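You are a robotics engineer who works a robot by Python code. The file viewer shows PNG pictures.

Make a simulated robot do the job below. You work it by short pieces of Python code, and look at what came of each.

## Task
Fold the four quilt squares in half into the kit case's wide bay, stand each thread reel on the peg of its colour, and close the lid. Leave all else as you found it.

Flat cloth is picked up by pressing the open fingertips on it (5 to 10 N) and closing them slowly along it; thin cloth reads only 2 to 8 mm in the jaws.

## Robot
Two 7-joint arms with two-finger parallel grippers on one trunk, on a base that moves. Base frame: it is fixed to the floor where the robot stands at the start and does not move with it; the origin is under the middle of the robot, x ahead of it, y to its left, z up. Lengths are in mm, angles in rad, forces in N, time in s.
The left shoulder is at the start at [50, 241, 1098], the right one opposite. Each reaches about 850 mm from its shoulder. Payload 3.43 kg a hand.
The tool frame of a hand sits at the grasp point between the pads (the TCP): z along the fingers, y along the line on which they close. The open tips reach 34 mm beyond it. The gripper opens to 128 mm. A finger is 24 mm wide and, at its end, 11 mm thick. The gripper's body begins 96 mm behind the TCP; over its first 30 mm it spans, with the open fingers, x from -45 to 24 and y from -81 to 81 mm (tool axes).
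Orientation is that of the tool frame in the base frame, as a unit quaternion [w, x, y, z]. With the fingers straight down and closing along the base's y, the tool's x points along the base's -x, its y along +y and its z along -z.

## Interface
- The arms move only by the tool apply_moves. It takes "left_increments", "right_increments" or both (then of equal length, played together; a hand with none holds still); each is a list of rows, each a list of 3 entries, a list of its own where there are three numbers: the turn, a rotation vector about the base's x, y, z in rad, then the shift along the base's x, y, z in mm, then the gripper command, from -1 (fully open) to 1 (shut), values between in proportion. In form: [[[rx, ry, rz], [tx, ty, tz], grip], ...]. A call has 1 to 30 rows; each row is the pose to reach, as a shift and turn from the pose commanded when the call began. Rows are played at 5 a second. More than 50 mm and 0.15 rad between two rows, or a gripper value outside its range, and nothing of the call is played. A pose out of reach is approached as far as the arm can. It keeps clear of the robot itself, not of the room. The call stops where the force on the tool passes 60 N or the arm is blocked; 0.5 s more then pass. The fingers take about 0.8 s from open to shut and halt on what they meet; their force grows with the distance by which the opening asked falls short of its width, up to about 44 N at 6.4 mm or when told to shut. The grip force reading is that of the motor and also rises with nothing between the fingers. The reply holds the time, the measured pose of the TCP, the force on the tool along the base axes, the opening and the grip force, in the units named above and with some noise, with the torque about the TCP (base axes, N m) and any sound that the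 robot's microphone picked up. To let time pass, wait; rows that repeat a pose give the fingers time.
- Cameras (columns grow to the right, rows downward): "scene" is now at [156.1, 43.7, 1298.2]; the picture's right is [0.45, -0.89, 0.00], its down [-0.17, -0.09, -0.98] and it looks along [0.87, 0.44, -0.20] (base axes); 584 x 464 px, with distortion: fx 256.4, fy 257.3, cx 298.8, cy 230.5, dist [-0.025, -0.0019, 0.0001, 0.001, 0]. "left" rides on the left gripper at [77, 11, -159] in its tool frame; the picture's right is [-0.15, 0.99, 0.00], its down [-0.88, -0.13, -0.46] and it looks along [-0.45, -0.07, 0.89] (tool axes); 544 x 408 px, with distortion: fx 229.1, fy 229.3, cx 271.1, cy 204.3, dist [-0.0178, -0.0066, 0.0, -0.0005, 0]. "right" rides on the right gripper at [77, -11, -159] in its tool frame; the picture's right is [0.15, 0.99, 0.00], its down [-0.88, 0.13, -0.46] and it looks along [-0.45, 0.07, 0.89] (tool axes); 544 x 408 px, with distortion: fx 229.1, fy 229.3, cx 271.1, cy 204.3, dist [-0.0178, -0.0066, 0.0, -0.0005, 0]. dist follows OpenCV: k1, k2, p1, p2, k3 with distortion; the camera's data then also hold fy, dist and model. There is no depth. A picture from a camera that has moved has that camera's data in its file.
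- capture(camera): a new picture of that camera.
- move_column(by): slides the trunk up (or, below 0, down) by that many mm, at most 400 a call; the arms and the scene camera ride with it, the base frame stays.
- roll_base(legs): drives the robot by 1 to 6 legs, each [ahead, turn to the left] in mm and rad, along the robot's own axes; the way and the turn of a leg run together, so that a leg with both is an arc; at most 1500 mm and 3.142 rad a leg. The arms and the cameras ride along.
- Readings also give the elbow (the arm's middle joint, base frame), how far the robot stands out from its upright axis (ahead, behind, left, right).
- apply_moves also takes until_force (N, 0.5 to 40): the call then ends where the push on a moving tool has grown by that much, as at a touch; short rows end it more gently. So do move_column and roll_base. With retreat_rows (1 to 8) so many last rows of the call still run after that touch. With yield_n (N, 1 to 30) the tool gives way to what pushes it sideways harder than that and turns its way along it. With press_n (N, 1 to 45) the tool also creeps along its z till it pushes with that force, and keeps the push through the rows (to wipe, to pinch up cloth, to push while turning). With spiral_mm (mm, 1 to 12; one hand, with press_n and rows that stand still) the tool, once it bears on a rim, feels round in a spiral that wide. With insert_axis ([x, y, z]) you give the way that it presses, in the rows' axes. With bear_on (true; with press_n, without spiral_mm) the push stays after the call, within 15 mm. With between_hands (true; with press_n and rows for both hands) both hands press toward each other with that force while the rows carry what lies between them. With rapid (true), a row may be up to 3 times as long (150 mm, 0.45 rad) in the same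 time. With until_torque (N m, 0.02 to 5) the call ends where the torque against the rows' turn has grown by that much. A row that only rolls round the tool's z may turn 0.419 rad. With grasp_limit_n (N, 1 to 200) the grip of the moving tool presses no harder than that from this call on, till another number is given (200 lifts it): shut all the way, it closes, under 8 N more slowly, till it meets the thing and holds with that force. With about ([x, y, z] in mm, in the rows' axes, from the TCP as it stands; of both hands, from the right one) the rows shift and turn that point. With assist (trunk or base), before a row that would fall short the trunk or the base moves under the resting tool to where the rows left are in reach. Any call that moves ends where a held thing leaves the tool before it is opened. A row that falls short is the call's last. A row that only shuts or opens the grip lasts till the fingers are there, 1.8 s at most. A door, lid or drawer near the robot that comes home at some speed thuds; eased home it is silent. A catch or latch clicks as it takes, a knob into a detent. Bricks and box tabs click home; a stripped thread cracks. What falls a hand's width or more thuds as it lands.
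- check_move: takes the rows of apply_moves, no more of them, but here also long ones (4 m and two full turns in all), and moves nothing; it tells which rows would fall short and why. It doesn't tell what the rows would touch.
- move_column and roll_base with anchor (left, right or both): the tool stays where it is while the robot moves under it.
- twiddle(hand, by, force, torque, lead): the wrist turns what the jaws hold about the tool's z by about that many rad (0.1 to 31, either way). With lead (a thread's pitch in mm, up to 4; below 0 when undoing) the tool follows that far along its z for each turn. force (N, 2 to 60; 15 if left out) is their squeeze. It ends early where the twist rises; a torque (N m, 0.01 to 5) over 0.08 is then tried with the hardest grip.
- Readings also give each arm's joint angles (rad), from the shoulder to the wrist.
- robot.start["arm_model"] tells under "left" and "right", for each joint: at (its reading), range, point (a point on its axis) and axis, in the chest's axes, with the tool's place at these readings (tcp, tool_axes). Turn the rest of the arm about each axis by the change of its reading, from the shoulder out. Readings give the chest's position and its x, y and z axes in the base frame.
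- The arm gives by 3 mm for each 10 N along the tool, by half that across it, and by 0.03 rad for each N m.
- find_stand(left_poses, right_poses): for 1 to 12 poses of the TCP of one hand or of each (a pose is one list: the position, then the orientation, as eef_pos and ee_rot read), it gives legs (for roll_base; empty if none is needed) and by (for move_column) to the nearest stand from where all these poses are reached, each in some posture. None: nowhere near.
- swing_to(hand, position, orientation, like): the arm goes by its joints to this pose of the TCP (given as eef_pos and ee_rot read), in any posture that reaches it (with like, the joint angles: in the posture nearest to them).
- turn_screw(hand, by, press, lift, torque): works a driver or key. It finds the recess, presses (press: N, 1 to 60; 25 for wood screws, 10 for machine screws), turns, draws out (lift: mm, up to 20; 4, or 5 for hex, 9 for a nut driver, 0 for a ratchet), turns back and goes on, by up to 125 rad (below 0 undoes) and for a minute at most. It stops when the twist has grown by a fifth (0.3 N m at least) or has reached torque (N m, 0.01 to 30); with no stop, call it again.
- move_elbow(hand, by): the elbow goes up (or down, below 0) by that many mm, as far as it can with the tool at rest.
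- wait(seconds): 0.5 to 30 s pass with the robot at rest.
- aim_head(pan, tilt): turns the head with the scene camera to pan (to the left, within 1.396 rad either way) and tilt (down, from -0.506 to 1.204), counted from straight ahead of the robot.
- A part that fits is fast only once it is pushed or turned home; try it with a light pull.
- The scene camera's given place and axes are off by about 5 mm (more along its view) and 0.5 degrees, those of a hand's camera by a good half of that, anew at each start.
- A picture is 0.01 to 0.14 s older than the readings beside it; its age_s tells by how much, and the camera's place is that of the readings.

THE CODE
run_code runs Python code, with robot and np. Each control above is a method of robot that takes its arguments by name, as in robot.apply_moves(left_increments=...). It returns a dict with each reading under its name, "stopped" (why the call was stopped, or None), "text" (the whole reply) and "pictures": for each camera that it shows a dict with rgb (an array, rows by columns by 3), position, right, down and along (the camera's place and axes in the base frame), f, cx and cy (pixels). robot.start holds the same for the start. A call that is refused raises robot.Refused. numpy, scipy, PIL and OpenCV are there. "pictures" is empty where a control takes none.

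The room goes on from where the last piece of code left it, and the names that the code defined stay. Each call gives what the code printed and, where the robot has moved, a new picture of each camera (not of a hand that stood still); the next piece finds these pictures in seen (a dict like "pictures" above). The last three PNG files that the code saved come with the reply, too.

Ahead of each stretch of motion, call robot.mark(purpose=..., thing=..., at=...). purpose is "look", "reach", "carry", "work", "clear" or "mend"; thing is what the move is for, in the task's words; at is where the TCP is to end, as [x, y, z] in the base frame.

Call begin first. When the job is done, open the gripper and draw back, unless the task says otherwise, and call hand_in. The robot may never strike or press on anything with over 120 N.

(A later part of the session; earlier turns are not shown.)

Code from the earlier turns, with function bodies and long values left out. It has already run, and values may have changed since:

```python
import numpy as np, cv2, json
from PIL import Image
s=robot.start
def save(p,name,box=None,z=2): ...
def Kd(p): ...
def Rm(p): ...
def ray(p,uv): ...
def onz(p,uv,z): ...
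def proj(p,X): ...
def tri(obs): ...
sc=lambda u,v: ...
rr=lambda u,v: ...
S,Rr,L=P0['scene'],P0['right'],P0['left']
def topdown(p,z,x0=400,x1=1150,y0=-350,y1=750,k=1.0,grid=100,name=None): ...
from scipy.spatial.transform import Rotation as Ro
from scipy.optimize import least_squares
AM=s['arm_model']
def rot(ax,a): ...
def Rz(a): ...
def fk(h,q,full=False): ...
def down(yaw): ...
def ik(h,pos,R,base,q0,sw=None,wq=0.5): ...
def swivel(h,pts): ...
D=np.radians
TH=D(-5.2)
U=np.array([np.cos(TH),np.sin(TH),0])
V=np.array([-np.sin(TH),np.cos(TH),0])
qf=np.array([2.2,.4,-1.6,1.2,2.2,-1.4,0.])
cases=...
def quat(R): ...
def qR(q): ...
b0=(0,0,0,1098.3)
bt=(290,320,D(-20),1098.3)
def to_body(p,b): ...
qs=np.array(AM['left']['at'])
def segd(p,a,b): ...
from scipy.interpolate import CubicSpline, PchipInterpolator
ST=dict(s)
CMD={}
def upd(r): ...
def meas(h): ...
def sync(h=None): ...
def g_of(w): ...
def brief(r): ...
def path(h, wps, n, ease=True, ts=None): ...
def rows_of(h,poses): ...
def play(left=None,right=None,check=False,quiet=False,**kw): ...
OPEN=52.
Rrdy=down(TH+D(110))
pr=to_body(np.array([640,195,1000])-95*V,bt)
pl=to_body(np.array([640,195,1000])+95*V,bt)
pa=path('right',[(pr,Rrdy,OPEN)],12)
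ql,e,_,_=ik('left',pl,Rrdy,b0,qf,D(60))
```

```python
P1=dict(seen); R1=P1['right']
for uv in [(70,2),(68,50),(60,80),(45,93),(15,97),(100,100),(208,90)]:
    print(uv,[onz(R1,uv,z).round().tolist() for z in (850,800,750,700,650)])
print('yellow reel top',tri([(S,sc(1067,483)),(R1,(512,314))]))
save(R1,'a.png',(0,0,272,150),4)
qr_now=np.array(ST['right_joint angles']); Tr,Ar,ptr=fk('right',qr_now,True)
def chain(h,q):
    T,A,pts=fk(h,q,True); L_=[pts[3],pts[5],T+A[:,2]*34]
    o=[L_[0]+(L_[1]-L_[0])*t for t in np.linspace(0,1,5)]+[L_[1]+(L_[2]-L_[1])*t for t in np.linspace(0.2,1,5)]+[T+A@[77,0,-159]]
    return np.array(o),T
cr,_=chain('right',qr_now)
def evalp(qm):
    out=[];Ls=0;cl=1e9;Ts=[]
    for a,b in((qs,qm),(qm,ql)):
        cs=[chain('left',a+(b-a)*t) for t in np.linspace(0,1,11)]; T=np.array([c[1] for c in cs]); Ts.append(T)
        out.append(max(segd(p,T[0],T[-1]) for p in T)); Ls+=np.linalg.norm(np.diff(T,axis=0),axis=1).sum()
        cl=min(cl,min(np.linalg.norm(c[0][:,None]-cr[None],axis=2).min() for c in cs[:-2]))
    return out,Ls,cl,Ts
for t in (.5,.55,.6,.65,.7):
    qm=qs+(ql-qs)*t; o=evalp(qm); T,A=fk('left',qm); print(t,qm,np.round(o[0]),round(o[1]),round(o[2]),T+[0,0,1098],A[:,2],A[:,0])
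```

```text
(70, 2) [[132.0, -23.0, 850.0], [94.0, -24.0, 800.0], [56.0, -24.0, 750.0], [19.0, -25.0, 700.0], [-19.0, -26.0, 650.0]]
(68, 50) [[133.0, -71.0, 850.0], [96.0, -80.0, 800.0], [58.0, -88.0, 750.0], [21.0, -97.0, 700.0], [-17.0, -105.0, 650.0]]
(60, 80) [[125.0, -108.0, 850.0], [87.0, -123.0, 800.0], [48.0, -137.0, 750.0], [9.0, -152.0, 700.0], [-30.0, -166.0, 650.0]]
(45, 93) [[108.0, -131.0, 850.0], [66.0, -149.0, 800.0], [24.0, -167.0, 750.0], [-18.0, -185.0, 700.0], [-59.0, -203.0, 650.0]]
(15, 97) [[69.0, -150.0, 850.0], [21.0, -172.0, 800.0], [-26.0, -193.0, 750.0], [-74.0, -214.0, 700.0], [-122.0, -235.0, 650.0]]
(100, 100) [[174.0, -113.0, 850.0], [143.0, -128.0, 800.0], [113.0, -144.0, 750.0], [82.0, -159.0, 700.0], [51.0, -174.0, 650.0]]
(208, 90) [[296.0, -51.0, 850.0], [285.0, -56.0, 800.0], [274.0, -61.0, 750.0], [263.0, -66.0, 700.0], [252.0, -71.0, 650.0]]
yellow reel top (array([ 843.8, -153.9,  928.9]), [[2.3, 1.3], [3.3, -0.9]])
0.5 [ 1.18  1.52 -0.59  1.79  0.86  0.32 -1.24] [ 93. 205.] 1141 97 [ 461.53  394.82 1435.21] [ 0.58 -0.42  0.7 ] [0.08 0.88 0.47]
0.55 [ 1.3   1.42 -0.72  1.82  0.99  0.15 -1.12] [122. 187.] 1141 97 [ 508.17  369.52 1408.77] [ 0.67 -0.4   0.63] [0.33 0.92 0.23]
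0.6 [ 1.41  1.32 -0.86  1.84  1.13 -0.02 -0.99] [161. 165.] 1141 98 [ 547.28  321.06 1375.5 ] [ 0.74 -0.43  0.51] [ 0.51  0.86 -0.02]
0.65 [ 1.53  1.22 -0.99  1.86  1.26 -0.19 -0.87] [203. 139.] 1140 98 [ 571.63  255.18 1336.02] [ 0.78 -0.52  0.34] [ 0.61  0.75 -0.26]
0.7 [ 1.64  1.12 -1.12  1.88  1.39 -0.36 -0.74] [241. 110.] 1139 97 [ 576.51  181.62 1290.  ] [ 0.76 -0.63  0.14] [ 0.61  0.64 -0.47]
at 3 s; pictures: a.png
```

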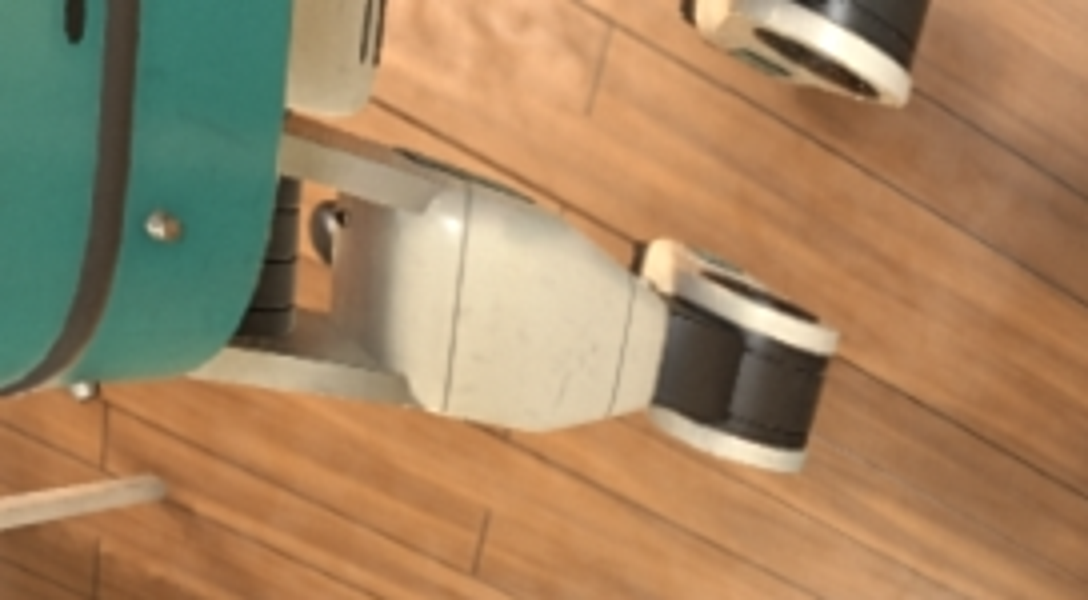

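```python
from scipy.optimize import minimize
def fkf(h):
    m=AM[h]; ax=np.array(m['axis']); ax/=np.linalg.norm(ax,axis=1)[:,None]; pt=np.array(m['point']); at=np.array(m['at'])
    Ks=[np.array([[0,-a[2],a[1]],[a[2],0,-a[0]],[-a[1],a[0],0]]) for a in ax]; K2=[k@k for k in Ks]; I=np.eye(3); tcp=np.array(m['tcp']); TA=np.array(m['tool_axes']).T
    def f(q):
        R=I; t=np.zeros(3); pts=[]
        for i in range(7):
            pts.append(R@pt[i]+t); a=q[i]-at[i]; Ri=I+np.sin(a)*Ks[i]+(1-np.cos(a))*K2[i]; t=R@(pt[i]-Ri@pt[i])+t; R=R@Ri
        return R@tcp+t,R@TA,np.array(pts)
    return f
FK={h:fkf(h) for h in AM}
def fk(h,q,full=False):
    o=FK[h](q); return o if full else o[:2]
rg=np.array(AM['left']['range'])
head=np.array([70,0,200.])
def cost(qm,v=False):
    Ls=0;pen=0;dv=[];cm=1e9;hm=1e9
    for k,(a,b) in enumerate(((qs,qm),(qm,ql))):
        cs=[chain('left',a+(b-a)*t) for t in np.linspace(0,1,9)]; T=np.array([c[1] for c in cs])
        d=max(segd(p,T[0],T[-1]) for p in T); dv.append(d); pen+=max(0,d-165)*5
        pen+=5*max(0,min(T[0,2],T[-1,2])-30-T[:,2].min())
        Ls+=np.linalg.norm(np.diff(T,axis=0),axis=1).sum()+120*np.linalg.norm(b-a)
        for c in (cs if k==0 else cs[:-2]):
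            cm=min(cm,np.linalg.norm(c[0][:,None]-cr[None],axis=2).min()); hm=min(hm,np.linalg.norm(c[0]-head,axis=1).min())
    pen+=5*max(0,150-cm)+5*max(0,200-hm)
    if v: print(np.round(dv),round(Ls),round(cm),round(hm))
    return Ls+pen
for j6 in (-0.3,-0.6,0.3):
    bd=[tuple(x) for x in rg*0.95]; bd[5]=(j6-.01,j6+.01); q0=qs+(ql-qs)*.6; q0[5]=j6
    o=minimize(cost,q0,method='Powell',bounds=bd,options=dict(maxiter=6,xtol=1e-2,ftol=1e-3))
    cost(o.x,True); T,A=fk('left',o.x); print(o.x,T+[0,0,1098],A[:,2],A[:,0],o.fun)
    if j6==-0.3: qm3=o.x
    if j6==-0.6: qm6=o.x
    if j6==0.3: qmp=o.x
```

```text
[ 62. 106.] 1507 150 312
[ 0.93  1.64 -0.96  2.39  0.16 -0.29 -1.2 ] [ 493.37  255.18 1075.3 ] [ 0.89 -0.45 -0.09] [0.29 0.39 0.87] 1507.3983127759645
[145.  60.] 1521 150 312
[ 1.63  1.38 -1.58  2.39  0.64 -0.59 -0.83] [ 503.22  190.9  1041.67] [ 0.84 -0.46 -0.29] [0.53 0.79 0.29] 1521.4223275928891
[ 23. 134.] 1443 150 312
[ 1.04  1.92 -1.01  2.38  0.42  0.29 -1.29] [ 415.27  242.94 1124.79] [ 0.7  -0.71 -0.01] [0.38 0.36 0.85] 1442.8585647563243
at 3 s; pictures: none, as the robot has not moved
```

```python
T,A=fk('left',qm6); T=T+[0,0,1098.4]
robot.mark(purpose='reach',thing='teal quilt square',at=pl.tolist())
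try:
    r=upd(robot.swing_to(hand='left',position=T.tolist(),orientation=quat(A),like=qm6.tolist())); brief(r); sync('left')
    c=robot.capture(camera='left'); Lm=c['pictures']['left']; save(Lm,'a.png',None,2)
    r=upd(robot.swing_to(hand='left',position=pl.tolist(),orientation=quat(Rrdy),like=ql.tolist())); brief(r); sync('left')
except robot.Refused as ex: print('refused',ex)
```

```text
t 7.2 stopped None
 left [502.9, 190.7, 1041.6] yaw 55.8 z [ 0.84 -0.46 -0.29] F [0.6, 0.8, 3.1] w 127.9 g 0.1 q [ 1.55  1.38 -1.49  2.39  0.66 -0.6  -0.86]
 right [395.3, -90.0, 999.9] yaw 104.7 z [ 0.  0. -1.] F [-0.7, 0.9, -0.4] w 52.0 g 0.0 q [ 2.45  0.37 -2.17  1.84  2.33 -1.25  2.4 ]
 base [-1.0, 2.6, 0.005] chest [-0.0, -0.0, 1098.2] []
t 9.7 stopped None
 left [347.1, 93.8, 1000.6] yaw 105.2 z [ 0.  0. -1.] F [0.2, 1.9, 1.0] w 127.9 g 0.1 q [ 2.27  0.53 -1.86  2.02  2.15 -1.42  0.05]
 right [395.3, -90.0, 999.8] yaw 104.7 z [ 0.  0. -1.] F [-0.6, 0.0, -0.4] w 52.0 g 0.0 q [ 2.45  0.37 -2.17  1.84  2.33 -1.25  2.4 ]
 base [-1.0, 2.6, 0.005] chest [-0.0, -0.0, 1098.1] []
at 10 s; pictures: scene, left, a.png
```

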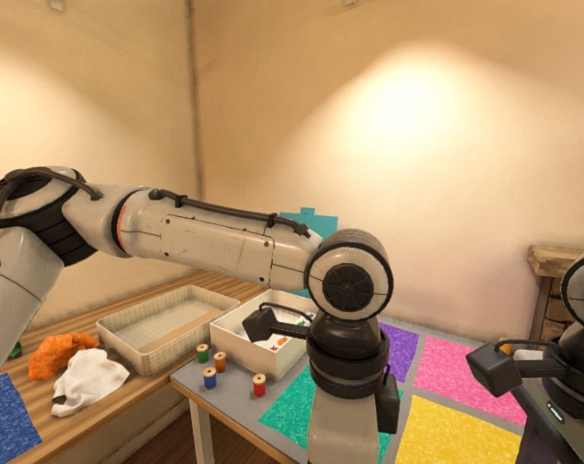

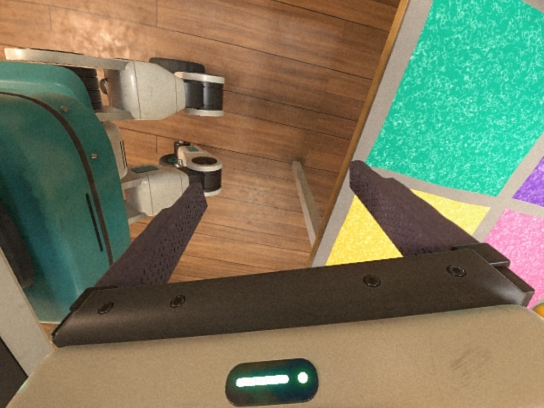

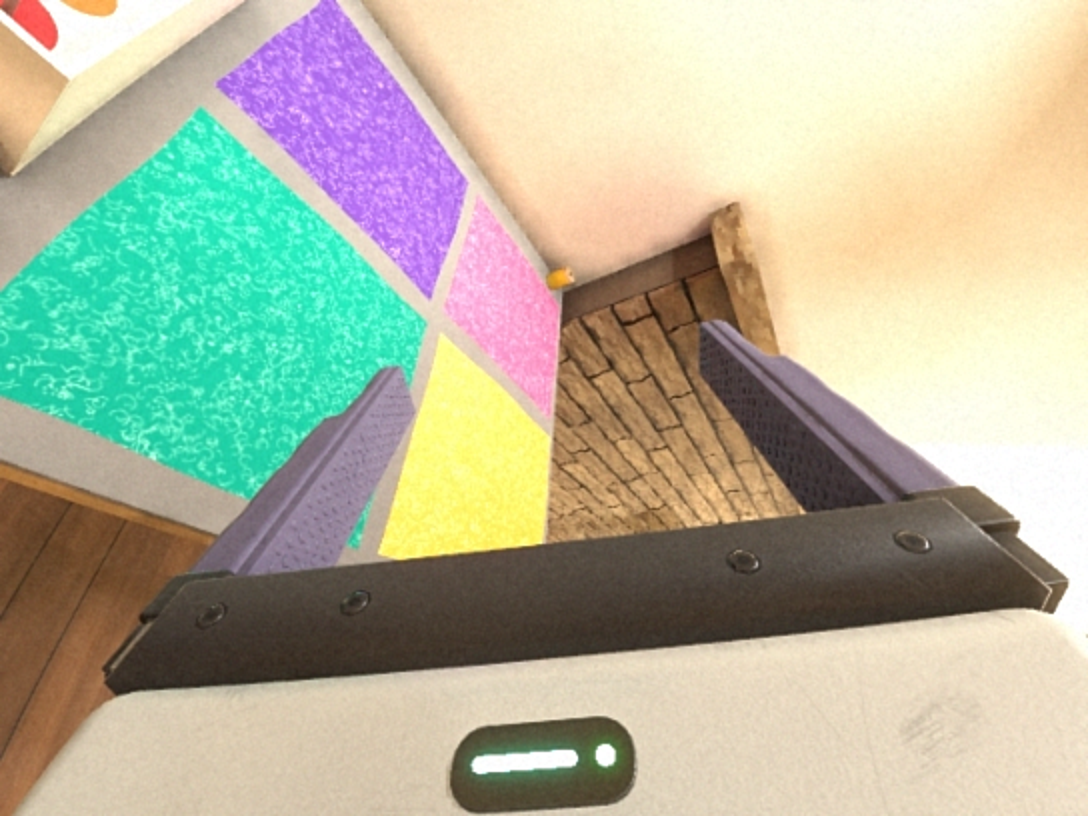

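```python
P2=dict(seen); L2=P2['left']
def pair(c,ang,w,half=95,tilt=0):
    # c: middle between the TCPs; ang: world angle from the right hand to the left hand (camera side)
    d=np.array([np.cos(ang),np.sin(ang),0]); R=rot(d,tilt)@down(ang)
    return (np.array(c)+half*d,R,w),(np.array(c)-half*d,R,w)
def pair_path(wps,n,ease=True,ts=None):
    # wps: (centre, ang, width, half, tilt); starts from the commanded pair
    pl_,Rl_,w0=CMD['left']; pr_,Rr_,_=CMD['right']; d=pl_-pr_; a0=np.arctan2(d[1],d[0]); dd=d/np.linalg.norm(d)
    a0=wps[0][1]+(a0-wps[0][1]+np.pi)%(2*np.pi)-np.pi
    t0=float(Ro.from_matrix(Rr_@down(a0).T).as_rotvec()@dd)
    X=np.array([[*((pl_+pr_)/2),a0,CMD['right'][2],np.linalg.norm(d)/2,t0]]+[[*w[0],w[1],w[2],w[3] if len(w)>3 else 95,w[4] if len(w)>4 else 0] for w in wps],float)
    if ts is None:
        dl=[max(np.linalg.norm(X[i+1,:3]-X[i,:3])+95*abs(X[i+1,3]-X[i,3]),300*abs(X[i+1,3]-X[i,3]),300*abs(X[i+1,6]-X[i,6]),1) for i in range(len(wps))]
        ts=np.cumsum(dl)/sum(dl)
    ts=np.r_[0,ts]; t=np.arange(1,n+1)/n
    if ease: t=0.5*t+0.5*(3*t*t-2*t**3)
    Y=PchipInterpolator(ts,X)(t); Ls=[];Rs=[]
    for y in Y:
        a,b=pair(y[:3],y[3],y[4],y[5],y[6]); Ls.append(a);Rs.append(b)
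    return Ls,Rs
for bb in [(305,320,D(40)),(305,320,D(35)),(305,320,D(45)),(305,300,D(45))]:
    f=lambda p:to_body(p,bb); a=TH+D(180)-bb[2]
    Ls,Rs=pair_path([(f([803,490,1000]),a,0),(f([808,555,925]),a,0),(f([798,445,835]),a,0),(f([798,445,845]),a,0,95,D(-20))],20)
    print(bb); play(Ls,Rs,check=True)
```

```text
(305, 320, np.float64(0.6981317007977318))
left hand would fall short: row 19, 20 (row 19: the arm would meet the robot's body; short by 4.0 mm and 0.157 rad; no clear posture reaches the last pose from here; it does with the tool turned by [-0.175, -0.175, -0.087] rad about the base axes; with assist the robot looks for a place from which the rows are in reach)
(305, 320, np.float64(0.6108652381980153))
every row is in reach
(305, 320, np.float64(0.7853981633974483))
left hand would fall short: row 9, 10, 15, 16, 17, 18, 19, 20 (row 9: the arm would meet the robot's body; short by 11.0 mm and 0.017 rad; no clear posture reaches the last pose from here; it does with the tool turned by [-0.384, -0.314, -0.175] rad about the base axes; with assist the robot looks for a place from which the rows are in reach)
(305, 300, np.float64(0.7853981633974483))
left hand would fall short: row 16, 17, 18, 19, 20 (row 16: the arm would meet the robot's body; short by 9.0 mm and 0.0 rad; no clear posture reaches the last pose from here; it does with the tool turned by [-0.384, -0.314, -0.175] rad about the base axes; with assist the robot looks for a place from which the rows are in reach)
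at 10 s; pictures: scene
```

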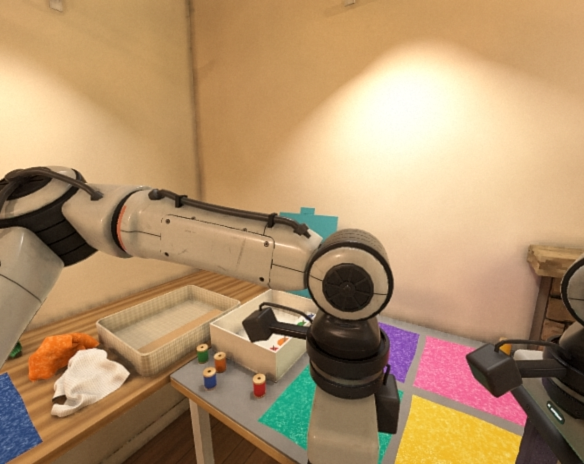

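```python
def sim_legs(legs,x=0,y=0,h=0):
    for a,t in legs:
        if abs(t)<1e-6: x+=a*np.cos(h);y+=a*np.sin(h)
        else: r_=a/t; x+=r_*(np.sin(h+t)-np.sin(h)); y-=r_*(np.cos(h+t)-np.cos(h)); h+=t
    return np.array([x,y,h])
o=least_squares(lambda v: sim_legs([[70,v[0]],[v[1],0],[70,D(-20)-v[0]]])[:2]-[302,322],[1,300]).x
legs=[[70,float(o[0])],[float(o[1]),0],[70,float(D(-20)-o[0])]]; print(legs)
robot.mark(purpose='reach',thing='teal quilt square',at=[640,195,1000])
r=upd(robot.roll_base(legs=legs)); brief(r); sync()
robot.mark(purpose='look',thing='kit case',at=meas('left')[0].tolist())
r=upd(robot.aim_head(pan=0.5,tilt=0.85)); brief(r)
```

```text
[[70, 0.9806524884964609], [325.1661872331931, 0], [70, -1.3297183388953269]]
t 17.6 stopped None
 left [667.1, 272.1, 999.8] yaw 83.2 z [ 0.  0. -1.] F [-0.5, -0.4, 2.1] w 127.9 g 0.0 q [ 2.27  0.53 -1.86  2.02  2.15 -1.42  0.04]
 right [645.5, 83.9, 1000.0] yaw 83.4 z [-0. -0. -1.] F [-0.4, 0.4, 0.2] w 52.0 g 0.0 q [ 2.44  0.37 -2.17  1.84  2.33 -1.25  2.4 ]
 base [311.2, 309.6, -0.369] chest [309.4, 310.9, 1098.2] []
t 19.0 stopped None
 left [667.0, 271.8, 999.8] yaw 83.2 z [ 0.  0. -1.] F [-0.5, -0.4, 2.1] w 127.9 g 0.1 q [ 2.27  0.53 -1.86  2.02  2.15 -1.42  0.04]
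 right [645.4, 83.6, 1000.0] yaw 83.4 z [-0. -0. -1.] F [-0.4, 0.3, 0.2] w 52.0 g 0.2 q [ 2.44  0.37 -2.17  1.84  2.33 -1.25  2.4 ]
 base [311.2, 309.6, -0.369] chest [309.3, 310.8, 1098.2] []
at 19 s; pictures: scene, right, left
```

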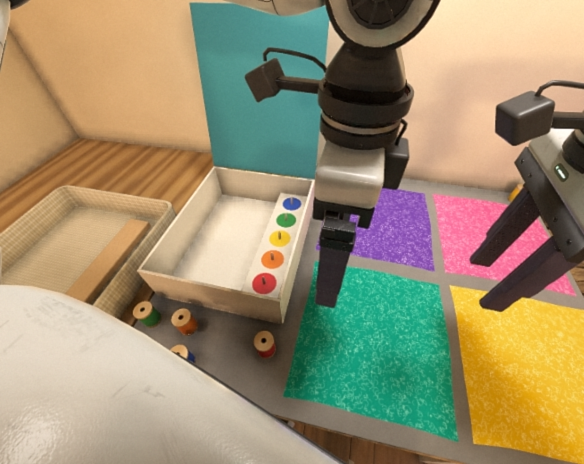

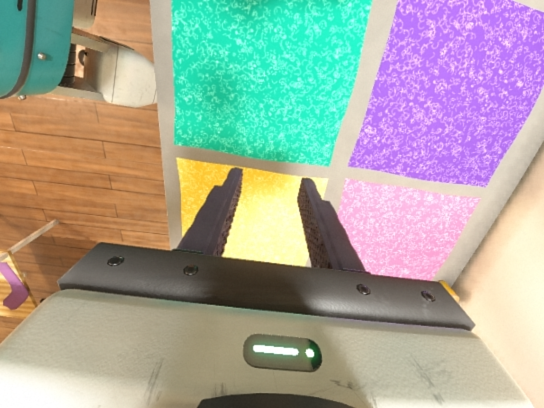

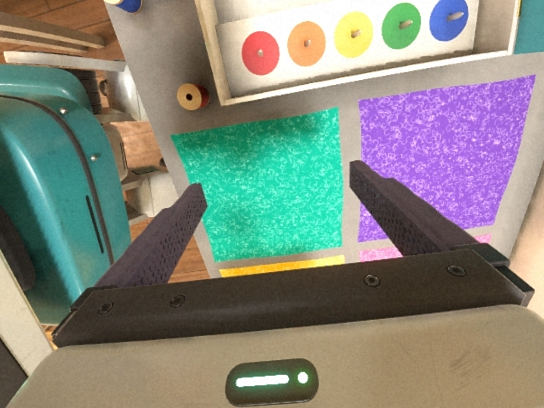

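```python
P3=dict(seen); S3,R3,L3=P3['scene'],P3['right'],P3['left']
for k,p in P3.items(): print(k,{a:b for a,b in p.items() if a in('position','right','down','along')})
def zoom(p,name,box,z=4,step=10):
    im=p['rgb'][box[1]:box[3],box[0]:box[2]]
    im=np.array(Image.fromarray(np.ascontiguousarray(im)).resize((im.shape[1]*z,im.shape[0]*z),Image.BICUBIC))
    Image.fromarray(im).save(name)
    return lambda u,v:(box[0]+(u+.5)/z-.5,box[1]+(v+.5)/z-.5)
za=zoom(S3,'a.png',(120,150,340,370),5)
zb=zoom(L3,'b.png',(160,0,544,150),4)
```

```text
scene {'position': array([ 454.3,  295.7, 1238. ]), 'right': array([ 0.13, -0.99,  0.  ]), 'down': array([-0.75, -0.1 , -0.66]), 'along': array([ 0.65,  0.08, -0.75])}
right {'position': array([ 643.9,  161.4, 1159.3]), 'right': array([ 1.  ,  0.03, -0.  ]), 'down': array([ 0.03, -0.89,  0.46]), 'along': array([ 0.01, -0.46, -0.89])}
left {'position': array([ 686.3,  346.8, 1159.6]), 'right': array([ 0.96, -0.26,  0.  ]), 'down': array([-0.23, -0.86,  0.45]), 'along': array([-0.12, -0.44, -0.89])}
at 19 s; pictures: a.png, b.png
```

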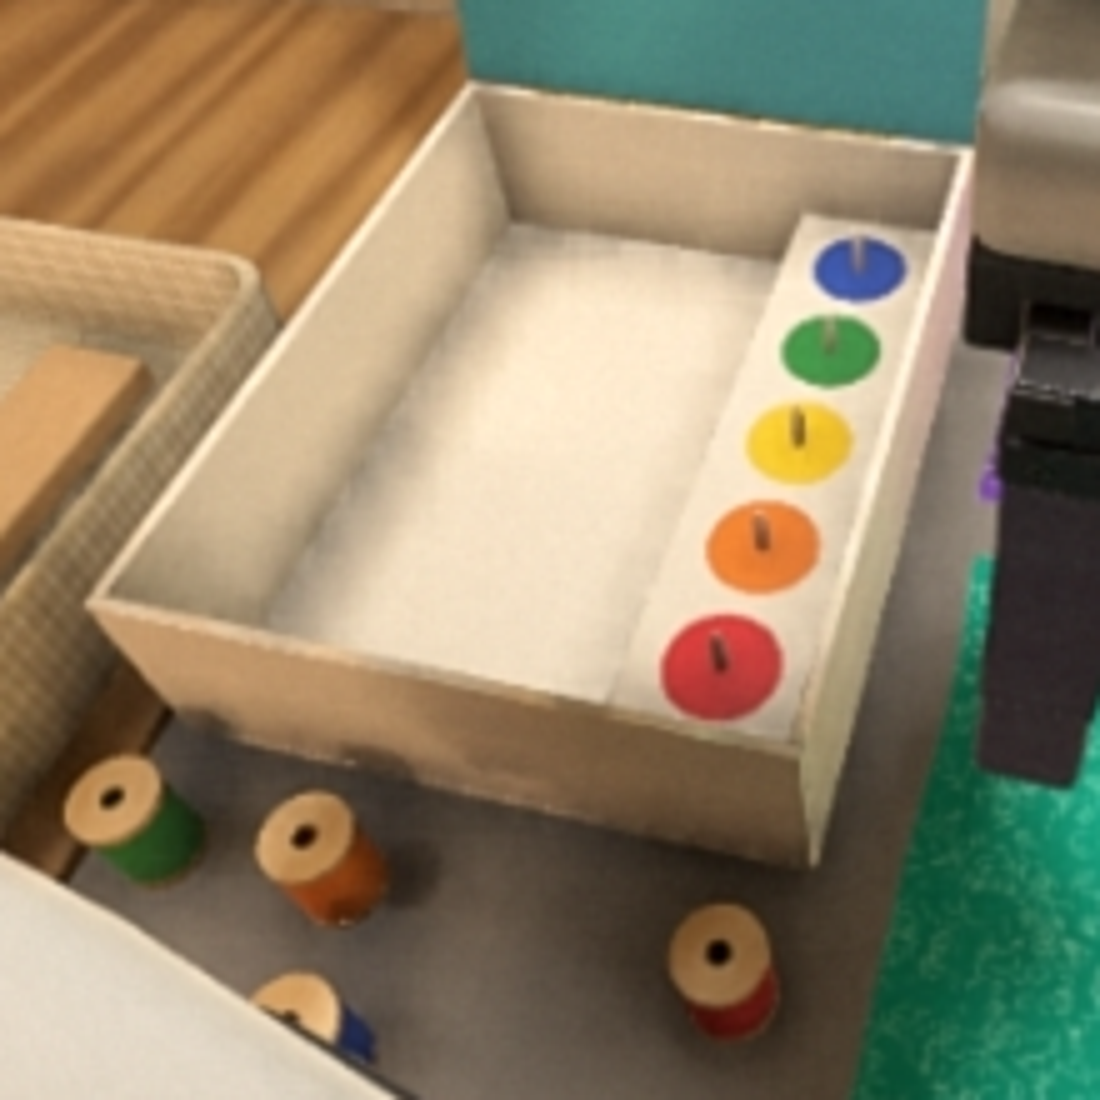

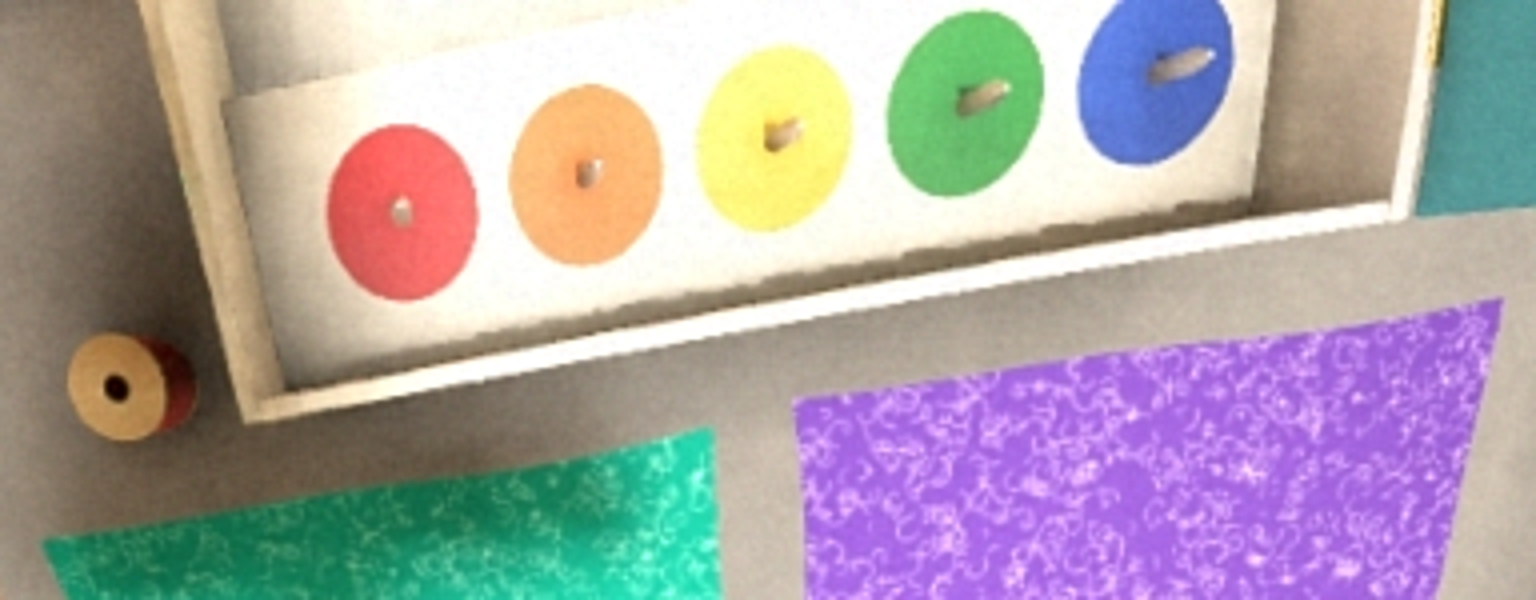

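```python
HUE=dict(teal=(72,92),purple=(125,148),pink=(150,178),yellow=(18,34))
def cmask(im,col,smin=60):
    hsv=cv2.cvtColor(im,cv2.COLOR_RGB2HSV); a,b=HUE[col]
    m=((hsv[...,0]>=a)&(hsv[...,0]<=b)&(hsv[...,1]>smin)&(hsv[...,2]>85)).astype('u1')
    return cv2.morphologyEx(m,cv2.MORPH_CLOSE,np.ones((5,5),'u1'))
CO=dict(teal=[(526,333),(502,80),(756,55),(780,308)],purple=[(810,308),(786,56),(1040,32),(1064,284)],
 yellow=[(499,57),(474,-196),(729,-221),(755,33)],pink=[(786,33),(760,-221),(1016,-243),(1043,11)])
def corner(p,col,i,z=784,dbg=None):
    c=np.array(CO[col][i],float); k=2; W=60
    uv=proj(p,[*c,z])[0]
    if (np.array([*c,z])-p['position'])@p['along']<0 or not(6<uv[0]<p['rgb'].shape[1]-6 and 6<uv[1]<p['rgb'].shape[0]-6): return None
    im=topdown(p,z,c[0]-W,c[0]+W,c[1]-W,c[1]+W,k,0); m=cmask(im,col,90 if col=='yellow' else 70)
    cs=cv2.findContours(m,cv2.RETR_EXTERNAL,cv2.CHAIN_APPROX_NONE)[0]
    if not cs: return None
    ct=max(cs,key=cv2.contourArea)[:,0,:]; xy=np.stack([c[0]+W-ct[:,1]/k,c[1]+W-ct[:,0]/k],1); ls=[]
    for j in(1,-1):
        d=np.array(CO[col][(i+j)%4])-c; d/=np.linalg.norm(d); n=np.array([-d[1],d[0]]); a=(xy-c)@d; b=(xy-c)@n
        sel=(a>16)&(a<52)&(abs(b)<13)
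        if sel.sum()<55: return None
        f=np.polyfit(a[sel],b[sel],1)
        if np.std(np.polyval(f,a[sel])-b[sel])>0.9 or abs(f[0])>.15: return None
        ls.append((c+n*f[1],d+n*f[0]))
    t=np.linalg.solve(np.stack([ls[0][1],-ls[1][1]],1),ls[1][0]-ls[0][0]); X=ls[0][0]+t[0]*ls[0][1]
    return proj(p,[*X,z])[0]
PIC=dict(S=(S,'scene'),S1=(P1['scene'],'scene'),Rr=(Rr,'right'),L=(L,'left'),R1=(R1,'right'),Lm=(Lm,'left'),L2=(L2,'left'),S3=(S3,'scene'),R3=(R3,'right'),L3=(L3,'left'))
OBS=[]
for n,(p,cam) in PIC.items():
    got=[]
    for col in CO:
        for i in range(4):
            uv=corner(p,col,i)
            if uv is not None: OBS.append((n,'%s%d'%(col,i),uv,.7)); got.append('%s%d'%(col,i))
    print(n,got)
def ell(p,uv,r=22,tol=38):
    u,v=int(round(uv[0])),int(round(uv[1])); return uv
man=[('S3','d_red',za(721,667)),('S3','d_orange',za(763,547)),('S3','d_yellow',za(799,443)),('S3','d_green',za(831,351)),('S3','d_blue',za(860,269)),
('L3','d_red',zb(403,212)),('L3','d_orange',zb(586,175)),('L3','d_yellow',zb(774,138)),('L3','d_green',zb(966,103)),('L3','d_blue',zb(1156,72)),
('S3','t_red',za(716,639)),('S3','t_orange',za(759,514)),('S3','t_yellow',za(797,409)),('S3','t_blue',za(859,237)),
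('L3','t_red',zb(400,205)),('L3','t_orange',zb(596,165)),('L3','t_yellow',zb(797,126)),('L3','t_green',zb(1003,88)),('L3','t_blue',zb(1211,53)),('S3','t_green',za(831,317)),
('S3','r_red',za(719,953)),('L3','r_red',zb(116,387)),('S','r_red',sc(328,594)),('Rr','r_red',rr(736,333)),
('S3','r_orange',za(304,836)),('S','r_orange',sc(210,527)),('Rr','r_orange',rr(877,372)),
('S3','r_green',za(112,797)),('S','r_green',sc(157,502)),('Rr','r_green',rr(943,385)),
('S','r_blue',sc(178,573)),('Rr','r_blue',rr(891,313)),('S3','r_blue',za(289,1017)),
('S3','c_nl',za(87,603)),('S','c_nl',sc(181,430)),('Rr','c_nl',rr(968,461)),
('S3','c_nr',za(802,757)),('L3','c_nr',zb(245,423)),('S','c_nr',sc(378,519)),('Lm','c_nr',(69/2,83/2)),
('S3','c_fr',za(972,149)),('L3','c_fr',zb(1414,217)),('S','c_fr',sc(536,371)),
('S3','c_fl',za(470,82)),('S','c_fl',sc(365,324)),
('S3','c_nrb',za(815,868)),('S','c_nrb',sc(380,606)),('Lm','c_nrb',(12/2,177/2)),
('S','r_yellow',sc(1067,483)),('R1','r_yellow',(512,314)),('Lm','r_yellow',(570/2,276/2)),
('S','lid_l',sc(390,97)),('S3','lid_l',(189.5,2))]
man=man[:-2]
OBS+=[(a,b,np.array(c,float),.7) for a,b,c in man]
CAL={c:np.zeros(6) for c in('scene','left','right')}
def fix(p,cam,cal=None):
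    x=CAL[cam] if cal is None else cal; R=Rm(p); u,_,vt=np.linalg.svd(R); R=u@vt; Rn=R@Ro.from_rotvec(x[3:]).as_matrix(); q=dict(p)
    q['position']=np.array(p['position'])+R@x[:3]; q['right'],q['down'],q['along']=Rn.T; return q
def bundle(extra=None,verbose=True):
    names=sorted({o[1] for o in OBS}); names=[n for n in names if sum(o[1]==n for o in OBS)>=2]
    X0=np.array([PT[n] if n in PT else tri([(fix(*PIC[o[0]]),o[2]) for o in OBS if o[1]==n])[0] for n in names]); cams=['scene','left','right']
    byp={n:[o for o in OBS if o[0]==n and o[1] in names] for n in PIC}; byp={k:v for k,v in byp.items() if v}
    idx={n:[names.index(o[1]) for o in v] for n,v in byp.items()}; uvs={n:np.array([o[2] for o in v]) for n,v in byp.items()}; sg={n:np.array([[o[3]] for o in v]) for n,v in byp.items()}
    cl=[i for i,n in enumerate(names) if n[:-1] in CO]
    def f(x):
        X=x[18:].reshape(-1,3); r=[]
        for n in byp:
            p,cam=PIC[n]; j=cams.index(cam); r.append(((proj(fix(p,cam,x[6*j:6*j+6]),X[idx[n]])-uvs[n])/sg[n]).ravel())
        r.append(x[:18]/np.array([4,4,7,.007,.007,.007]+[2.2,2.2,3.5,.004,.004,.004]*2))
        r.append((X[cl,2]-X[cl,2].mean())/.4)
        for pre in('d_','t_','r_'):
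            k=[i for i,n in enumerate(names) if n.startswith(pre)]; r.append((X[k,2]-X[k,2].mean())/.4)
        if extra: r.append(extra(dict(zip(names,X))))
        return np.concatenate(r)
    o=least_squares(f,np.r_[np.concatenate([CAL[c] for c in cams]),X0.ravel()],loss='soft_l1',x_scale='jac',max_nfev=40)
    for j,c in enumerate(cams): CAL[c]=o.x[6*j:6*j+6]; print(c,CAL[c][:3],np.degrees(CAL[c][3:]))
    PT.update(zip(names,o.x[18:].reshape(-1,3)))
    for n in byp:
        e=proj(fix(*PIC[n]),np.array([PT[o[1]] for o in byp[n]]))-uvs[n]
        if verbose: print(n,'rms %.2f'%np.sqrt((e**2).mean()),[(o[1],e_.round(1).tolist()) for o,e_ in zip(byp[n],e) if abs(e_).max()>1.5])
PT={}
bundle()
for n,v in PT.items(): print(n,v.round(1))
```

```text
S ['teal0', 'teal2', 'teal3', 'purple0', 'purple1', 'purple2', 'purple3', 'yellow3', 'pink0', 'pink1', 'pink2', 'pink3']
S1 ['teal0', 'teal2', 'teal3', 'purple0', 'purple1', 'purple2', 'purple3', 'yellow3', 'pink0', 'pink3']
Rr ['teal0', 'teal1', 'teal2', 'purple1', 'yellow1']
L ['teal0', 'teal1', 'teal2', 'teal3', 'yellow1']
R1 ['teal1', 'teal2']
Lm []
L2 ['teal1']
S3 ['teal1', 'teal2', 'purple1', 'yellow3', 'pink0', 'pink3']
R3 ['teal1', 'teal2', 'purple1', 'yellow0']
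L3 ['teal0', 'purple0']
scene [-0.24  0.24 -3.6 ] [0.73 0.21 0.09]
left [ 0.93 -1.02  1.04] [ 0.02 -0.28 -0.46]
right [ 1.38 -2.01 -5.83] [-0.17  0.07 -0.21]
S rms 1.74 [('purple0', [-1.1, -5.5]), ('purple2', [-0.2, 4.3]), ('pink0', [-0.2, -2.1]), ('pink3', [-0.3, -7.3]), ('c_nrb', [-1.7, 0.4])]
S1 rms 2.39 [('purple0', [-1.2, -5.5]), ('purple2', [-0.2, 4.2]), ('pink0', [-0.3, -1.8]), ('pink3', [-0.3, -7.6])]
Rr rms 0.72 []
L rms 6.36 [('teal3', [-14.3, -4.3]), ('yellow1', [-10.2, 8.5])]
R1 rms 0.56 []
Lm rms 0.70 []
L2 rms 1.28 [('teal1', [-1.8, -0.2])]
S3 rms 4.01 [('teal1', [3.8, -0.2]), ('purple1', [2.1, -1.0]), ('yellow3', [6.0, 0.9]), ('pink0', [6.8, 1.1]), ('pink3', [24.5, 0.5]), ('d_red', [-0.2, 4.1]), ('d_orange', [-0.1, 3.0]), ('d_yellow', [0.1, 2.0]), ('t_red', [-0.1, 3.8]), ('t_orange', [0.2, 3.3]), ('t_yellow', [0.3, 2.3]), ('r_red', [0.0, -2.7]), ('c_nr', [-1.1, -3.0]), ('c_fr', [0.6, -3.1])]
R3 rms 1.37 [('purple1', [-3.0, -0.4])]
L3 rms 0.80 [('teal0', [-3.2, 0.2]), ('purple0', [0.1, 1.5]), ('c_nr', [-0.5, -1.9])]
c_fl [924.  550.2 904.9]
c_fr [933.6 319.1 889.2]
c_nl [640.5 576.7 900.4]
c_nr [628.4 347.3 887.2]
c_nrb [622.2 346.8 809.9]
d_blue [915.7 369.9 813.9]
d_green [857.8 375.2 813.9]
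d_orange [741.3 385.3 813.9]
d_red [683.4 390.3 813.9]
d_yellow [799.3 380.4 813.9]
pink0 [751.3  37.2 823.9]
pink3 [905.   17.9 895.5]
purple0 [793.  302.7 827.1]
purple1 [766.5  58.4 808.9]
purple2 [ 576.6   36.8 1049.5]
purple3 [ 169.9   46.8 1289.2]
r_blue [543.5 486.3 845.3]
r_green [601.2 574.  845.3]
r_orange [597.4 505.  845.3]
r_red [582.3 365.3 845.1]
r_yellow [1023.2 -203.5  845.2]
t_blue [917.2 369.8 835.3]
t_green [857.8 374.6 835.3]
t_orange [741.1 384.7 835.3]
t_red [683.1 389.7 835.4]
t_yellow [799.1 379.7 835.3]
teal0 [517.2 325.7 806.1]
teal1 [492.9  81.7 802.3]
teal2 [739.   54.7 805.4]
teal3 [661.  256.8 892.2]
yellow1 [ 447.4 -164.3  892.2]
yellow3 [729.3  37.3 820.1]
at 19 s; pictures: none, as the robot has not moved
```

```python
def cmask(im,col,smin=45):
    hsv=cv2.cvtColor(cv2.GaussianBlur(im,(0,0),1.0),cv2.COLOR_RGB2HSV); a,b=HUE[col]
    m=((hsv[...,0]>=a)&(hsv[...,0]<=b)&(hsv[...,1]>smin)&(hsv[...,2]>85)).astype('u1')
    return cv2.morphologyEx(m,cv2.MORPH_CLOSE,np.ones((9,9),'u1'))
def corner(p,col,i,z=784,CO_=None):
    C=(CO_ or CO)[col]; c=np.array(C[i],float)
    uv=proj(p,[*c,z])[0]
    if (np.array([*c,z])-p['position'])@p['along']<0 or not(6<uv[0]<p['rgb'].shape[1]-6 and 6<uv[1]<p['rgb'].shape[0]-6): return None
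    im=p['rgb'].astype('f4'); ch=im/(im.sum(2,keepdims=True)+1); ls=[]
    def smp(xy,A):
        q=proj(p,np.c_[xy,np.full(len(xy),z)]).astype('f4'); return cv2.remap(A,q[:,:1],q[:,1:],cv2.INTER_LINEAR)[:,0]
    cen=np.mean(C,0)
    for j in(1,-1):
        d=np.array(C[(i+j)%4])-c; d/=np.linalg.norm(d); n=np.array([-d[1],d[0]]); n*=np.sign(n@(cen-c)); pts=[]
        bs=np.arange(-14,14.1,.5)
        for a in np.arange(14,50,3):
            pr_=np.mean([smp(c+d*(a+e)+bs[:,None]*n,im) for e in(-1,0,1)],0)
            if pr_.sum(1).min()<150: continue
            cc=pr_-pr_.mean(1,keepdims=True); ins=cc[-8:].mean(0); g=cc@ins/np.linalg.norm(ins); hi=g[-8:].mean(); lo=g.min()
            if hi-lo<25: continue
            k=np.argmin(g); up=np.where(g[k:]>(hi+lo)/2)[0]
            if not len(up) or up[0]==0: continue
            m=k+up[0]; pts.append((a,bs[m-1]+.5*((hi+lo)/2-g[m-1])/(g[m]-g[m-1])))
        if len(pts)<9: return None
        pts=np.array(pts); f=np.polyfit(*pts.T,1)
        if np.std(np.polyval(f,pts[:,0])-pts[:,1])>0.7 or abs(f[0])>.12: return None
        ls.append((c+n*f[1],d+n*f[0]))
    t=np.linalg.solve(np.stack([ls[0][1],-ls[1][1]],1),ls[1][0]-ls[0][0]); X=ls[0][0]+t[0]*ls[0][1]
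    return proj(p,[*X,z])[0]
PIC.pop('S1',None); OBS=[(a,b,np.array(c,float),.7) for a,b,c in man]
for n,(p,cam) in PIC.items():
    got=[]
    for col in CO:
        for i in range(4):
            uv=corner(p,col,i)
            if uv is not None: OBS.append((n,'%s%d'%(col,i),uv,.7)); got.append('%s%d'%(col,i))
    print(n,got)
PT={};CAL={c:np.zeros(6) for c in('scene','left','right')}
def grp(n):
    if n[:-1] in CO: return 'cloth'
    if n=='c_nrb': return None
    return n[:2] if n[:2] in('d_','t_','r_','c_') else None
Z0=dict(cloth=784,d_=815,t_=835,r_=828,c_=873)
def bundle(extra=None,verbose=True):
    names=sorted({o[1] for o in OBS}); names=[n for n in names if sum(o[1]==n for o in OBS)>=2]
    def init(n):
        if n in PT: return PT[n]
        ob=[(fix(*PIC[o[0]]),o[2]) for o in OBS if o[1]==n]
        return np.median([onz(p,uv,Z0[grp(n)]) for p,uv in ob],0) if grp(n) else tri(ob)[0]
    X0=np.array([init(n) for n in names]); cams=['scene','left','right']; G=list(Z0); gi=np.array([G.index(grp(n)) if grp(n) else -1 for n in names])
    byp={n:[o for o in OBS if o[0]==n and o[1] in names] for n in PIC}; byp={k:v for k,v in byp.items() if v}
    idx={n:[names.index(o[1]) for o in v] for n,v in byp.items()}; uvs={n:np.array([o[2] for o in v]) for n,v in byp.items()}; sg={n:np.array([[o[3]] for o in v]) for n,v in byp.items()}
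    def f(x):
        X=x[23:].reshape(-1,3); r=[]
        for n in byp:
            p,cam=PIC[n]; j=cams.index(cam); e=((proj(fix(p,cam,x[6*j:6*j+6]),X[idx[n]])-uvs[n])/sg[n]).ravel(); r.append(e/(1+e*e/4)**.35)
        r.append(x[:18]/np.array([4,4,7,.007,.007,.007]+[2.2,2.2,3.5,.004,.004,.004]*2))
        r.append((X[gi>=0,2]-x[18:23][gi[gi>=0]])/.3)
        if extra: r.append(extra(dict(zip(names,X)),dict(zip(G,x[18:23]))))
        return np.concatenate(r)
    o=least_squares(f,np.r_[np.concatenate([CAL[c] for c in cams]),list(Z0.values()),X0.ravel()],x_scale='jac',max_nfev=40)
    for j,c in enumerate(cams): CAL[c]=o.x[6*j:6*j+6]; print(c,CAL[c][:3],np.degrees(CAL[c][3:]))
    Z0.update(zip(G,o.x[18:23])); print({k:round(float(v),1) for k,v in Z0.items()})
    PT.update(zip(names,o.x[23:].reshape(-1,3)))
    for n in byp:
        e=proj(fix(*PIC[n]),np.array([PT[o[1]] for o in byp[n]]))-uvs[n]
        if verbose: print(n,'rms %.2f'%np.sqrt((e**2).mean()),[(o[1],e_.round(1).tolist()) for o,e_ in zip(byp[n],e) if abs(e_).max()>1.5])
bundle()
for n,v in PT.items(): print(n,v.round(1))
```

```text
S ['teal0', 'teal2', 'teal3', 'purple0', 'purple1', 'purple2', 'purple3', 'yellow3', 'pink0', 'pink1', 'pink3']
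Rr ['teal0', 'teal2', 'purple0', 'purple1', 'yellow0', 'yellow1', 'yellow2', 'yellow3', 'pink0', 'pink1']
L ['teal0', 'teal1', 'teal2', 'teal3', 'yellow1', 'yellow3']
R1 ['teal1', 'teal2', 'purple1', 'yellow0', 'yellow2', 'pink1']
Lm ['teal3', 'purple0']
L2 ['teal1', 'purple1']
S3 ['teal1', 'teal2', 'purple1', 'purple2', 'yellow0', 'yellow3', 'pink0', 'pink3']
R3 ['teal1', 'teal2', 'purple1', 'yellow0']
L3 ['teal0', 'purple0', 'yellow0', 'yellow3']
scene [ 1.51 -8.53 -5.2 ] [-0.01  0.2   0.16]
left [-3.13 -2.01  6.25] [-0.14 -0.12 -0.14]
right [ 0.41 -0.81 -3.54] [-0.07  0.05 -0.15]
{'cloth': 799.9, 'd_': 839.9, 't_': 861.0, 'r_': 842.7, 'c_': 889.3}
S rms 0.24 []
Rr rms 0.24 []
L rms 0.33 []
R1 rms 0.32 []
Lm rms 3.31 [('purple0', [9.8, -3.7])]
L2 rms 6.89 [('purple1', [13.4, 3.0])]
S3 rms 0.26 []
R3 rms 0.44 []
L3 rms 1.93 [('yellow0', [2.8, 7.6]), ('yellow3', [0.2, 7.8])]
c_fl [947.1 561.2 889.3]
c_fr [926.8 316.9 889.3]
c_nl [650.  588.2 889.3]
c_nr [626.6 344.6 889.3]
c_nrb [626.2 344.4 805.6]
d_blue [892.5 365.4 839.9]
d_green [839.5 370.5 839.9]
d_orange [733.1 380.1 839.9]
d_red [680.2 385.1 839.9]
d_yellow [786.1 375.4 839.9]
pink0 [772.2  31.4 799.9]
pink1 [ 745.5 -216.7  799.9]
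pink3 [1026.9    5.1  799.9]
purple0 [796.7 300.4 799.9]
purple1 [772.1  53.6 799.8]
purple2 [1023.8   26.   799.9]
r_blue [545.6 488.6 842.7]
r_green [604.1 576.9 842.7]
r_orange [600.1 507.  842.7]
r_red [581.8 364.2 842.7]
r_yellow [1023.3 -206.8  842.7]
t_blue [892.6 365.2 861. ]
t_green [838.7 369.8 861. ]
t_orange [732.8 379.5 861. ]
t_red [679.8 384.3 861. ]
t_yellow [785.4 374.6 861. ]
teal0 [518.7 326.  799.9]
teal1 [492.6  79.7 799.9]
teal2 [742.6  51.9 799.9]
teal3 [768.6 300.5 799.9]
yellow0 [492.9  58.1 799.9]
yellow1 [ 467.5 -190.1  799.9]
yellow2 [ 716.1 -218.1  799.9]
yellow3 [743.2  31.5 799.9]
at 19 s; pictures: none, as the robot has not moved
```

```python
bad={('Lm','purple0'),('L2','purple1'),('L3','yellow0'),('L3','yellow3')}
OBS=[o for o in OBS if (o[0],o[1]) not in bad]
bundle()
tc=np.array([PT['teal%d'%i] for i in range(4)]); print(tc, tc.mean(0))
def sqang(c): # direction from the right side to the left side
    d=(c[0]-c[1])+(c[3]-c[2]); e=(c[3]-c[0])+(c[2]-c[1]); return (np.arctan2(d[1],d[0])+np.arctan2(e[1],e[0])+np.pi/2)/2
a=sqang(tc); print(np.degrees(a))
c=tc.mean(0); c[2]=880
Ls,Rs=pair_path([(c,a,OPEN)],7)
Ls=[(p,R,np.interp(i,[-1,4],[128,OPEN])) for i,(p,R,w) in enumerate(Ls)]
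robot.mark(purpose='reach',thing='teal quilt square',at=Ls[-1][0].tolist())
r=play(Ls,Rs)
```

```text
scene [ 1.78 -8.49 -5.43] [-0.    0.17  0.14]
left [-2.98 -2.05  6.59] [-0.13 -0.16 -0.2 ]
right [ 0.47 -0.5  -3.73] [-0.06  0.04 -0.17]
{'cloth': 800.2, 'd_': 840.5, 't_': 861.5, 'r_': 842.7, 'c_': 889.2}
S rms 0.24 []
Rr rms 0.23 []
L rms 0.33 []
R1 rms 0.35 []
Lm rms 0.30 []
L2 rms 0.08 []
S3 rms 0.24 []
R3 rms 0.39 []
L3 rms 0.15 []
[[518.53 325.79 800.21]
 [492.46  79.62 800.15]
 [742.5   51.84 800.22]
 [767.87 300.44 800.17]] [630.34 189.42 800.19]
83.99564852378322
t 21.0 stopped None
 left [639.5, 283.7, 880.0] yaw 84.0 z [ 0.  0. -1.] F [2.1, 0.2, 1.9] w 52.0 g 0.0 q [ 2.11  0.48 -2.04  2.23  1.85 -1.15  0.27]
 right [619.7, 95.1, 880.0] yaw 83.8 z [-0. -0. -1.] F [-0.5, 1.4, -0.1] w 52.0 g 0.1 q [ 2.31  0.29 -2.31  2.04  2.12 -0.92  2.59]
 base [311.2, 309.6, -0.369] chest [309.3, 310.8, 1098.3] ["left joints allow a turn about the tool's z of: [3.316, -3.316]", "right joints allow a turn about the tool's z of: [0.698, -5.76]"]
at 21 s; pictures: scene, right, left
```

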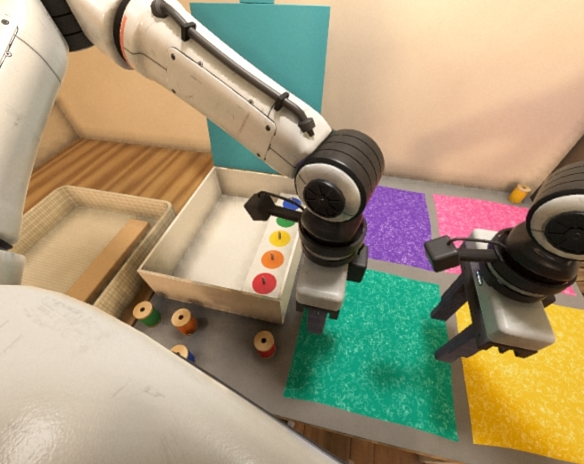

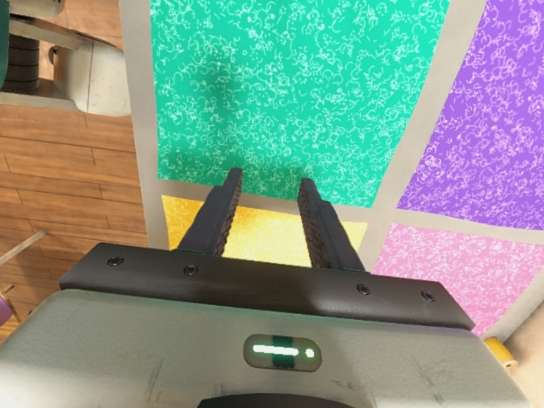

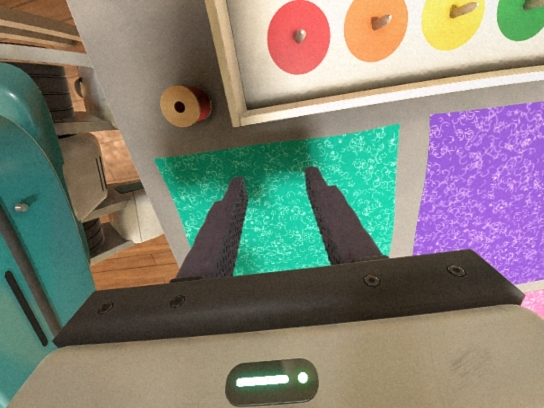

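```python
P4=dict(seen)
for col in CO:
    CO[col]=[tuple(PT[col+str(i)][:2]) if col+str(i) in PT else None for i in range(4)]
    for i in range(4):
        if CO[col][i] is None: CO[col][i]=tuple(np.array(CO[col][(i+1)%4])+CO[col][(i-1)%4]-np.array(CO[col][(i+2)%4]))
def addpic(n,p,cam,cols=None):
    PIC[n]=(p,cam); got=[]; q=fix(p,cam)
    for col in (cols or CO):
        for i in range(4):
            uv=corner(q,col,i,Z0['cloth'])
            if uv is not None and np.linalg.norm(onz(q,uv,Z0['cloth'])[:2]-CO[col][i])<6: OBS.append((n,'%s%d'%(col,i),uv,.7)); got.append('%s%d'%(col,i))
    print(n,got)
addpic('S4',P4['scene'],'scene');addpic('R4',P4['right'],'right');addpic('L4',P4['left'],'left')
def hole(p,uv,r=6):
    u,v=int(round(uv[0])),int(round(uv[1])); g=p['rgb'][v-r:v+r+1,u-r:u+r+1].astype(float).mean(2); w=np.clip((np.median(g)+g.min())/2*1.15-g,0,None)
    yy,xx=np.mgrid[-r:r+1,-r:r+1]; return np.array([u+(w*xx).sum()/w.sum(),v+(w*yy).sum()/w.sum()])
OBS.append(('L4','r_red',hole(P4['left'],(179,106),8),.5))
OBS.append(('S4','r_yellow',np.array([523.5,187.]),1))
bundle()
tc=np.array([PT['teal%d'%i] for i in range(4)]); print(tc, tc.mean(0),np.degrees(sqang(tc)))
def overlay(p,cam,pts,name,box,z=5):
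    q=fix(p,cam); im=p['rgb'][box[1]:box[3],box[0]:box[2]]
    im=np.array(Image.fromarray(np.ascontiguousarray(im)).resize((im.shape[1]*z,im.shape[0]*z),Image.BICUBIC))
    for uv in proj(q,pts): cv2.drawMarker(im,(int(round((uv[0]-box[0]+.5)*z-.5)),int(round((uv[1]-box[1]+.5)*z-.5))),(255,0,0),cv2.MARKER_CROSS,9,1)
    Image.fromarray(im).save(name)
def tips(h):
    p,R=meas(h); w=ST[h+'_width']/2
    return np.array([p+R@[x,sg*y,34] for x in(12,-12) for sg in(1,-1) for y in(w,w+11)])
overlay(P4['left'],'left',tips('left'),'a.png',(200,145,350,235),6)
overlay(P4['right'],'right',tips('right'),'b.png',(200,145,350,235),6)
overlay(P4['scene'],'scene',np.r_[tips('left'),tips('right')],'c.png',(290,280,480,380),6)
```

```text
S4 ['teal1', 'purple2', 'yellow0', 'pink3']
R4 ['teal1', 'teal2', 'purple1', 'yellow0']
L4 ['teal0', 'teal3', 'purple0']
scene [ 1.57 -8.95 -5.21] [-0.02  0.2   0.14]
left [-3.35 -2.58  6.75] [-0.2  -0.12 -0.15]
right [ 0.4  -0.98 -4.08] [-0.11  0.03 -0.13]
{'cloth': 800.5, 'd_': 841.4, 't_': 862.4, 'r_': 842.6, 'c_': 889.6}
S rms 0.24 []
Rr rms 0.23 []
L rms 0.33 []
R1 rms 0.33 []
Lm rms 0.41 []
L2 rms 0.02 []
S3 rms 0.27 []
R3 rms 0.43 []
L3 rms 0.17 []
S4 rms 0.30 []
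R4 rms 0.24 []
L4 rms 0.24 []
[[518.87 325.81 800.49]
 [492.37  79.41 800.45]
 [742.59  51.76 800.5 ]
 [767.41 299.43 800.5 ]] [630.31 189.1  800.48] 83.9430160620215
at 21 s; pictures: a.png, b.png, c.png
```

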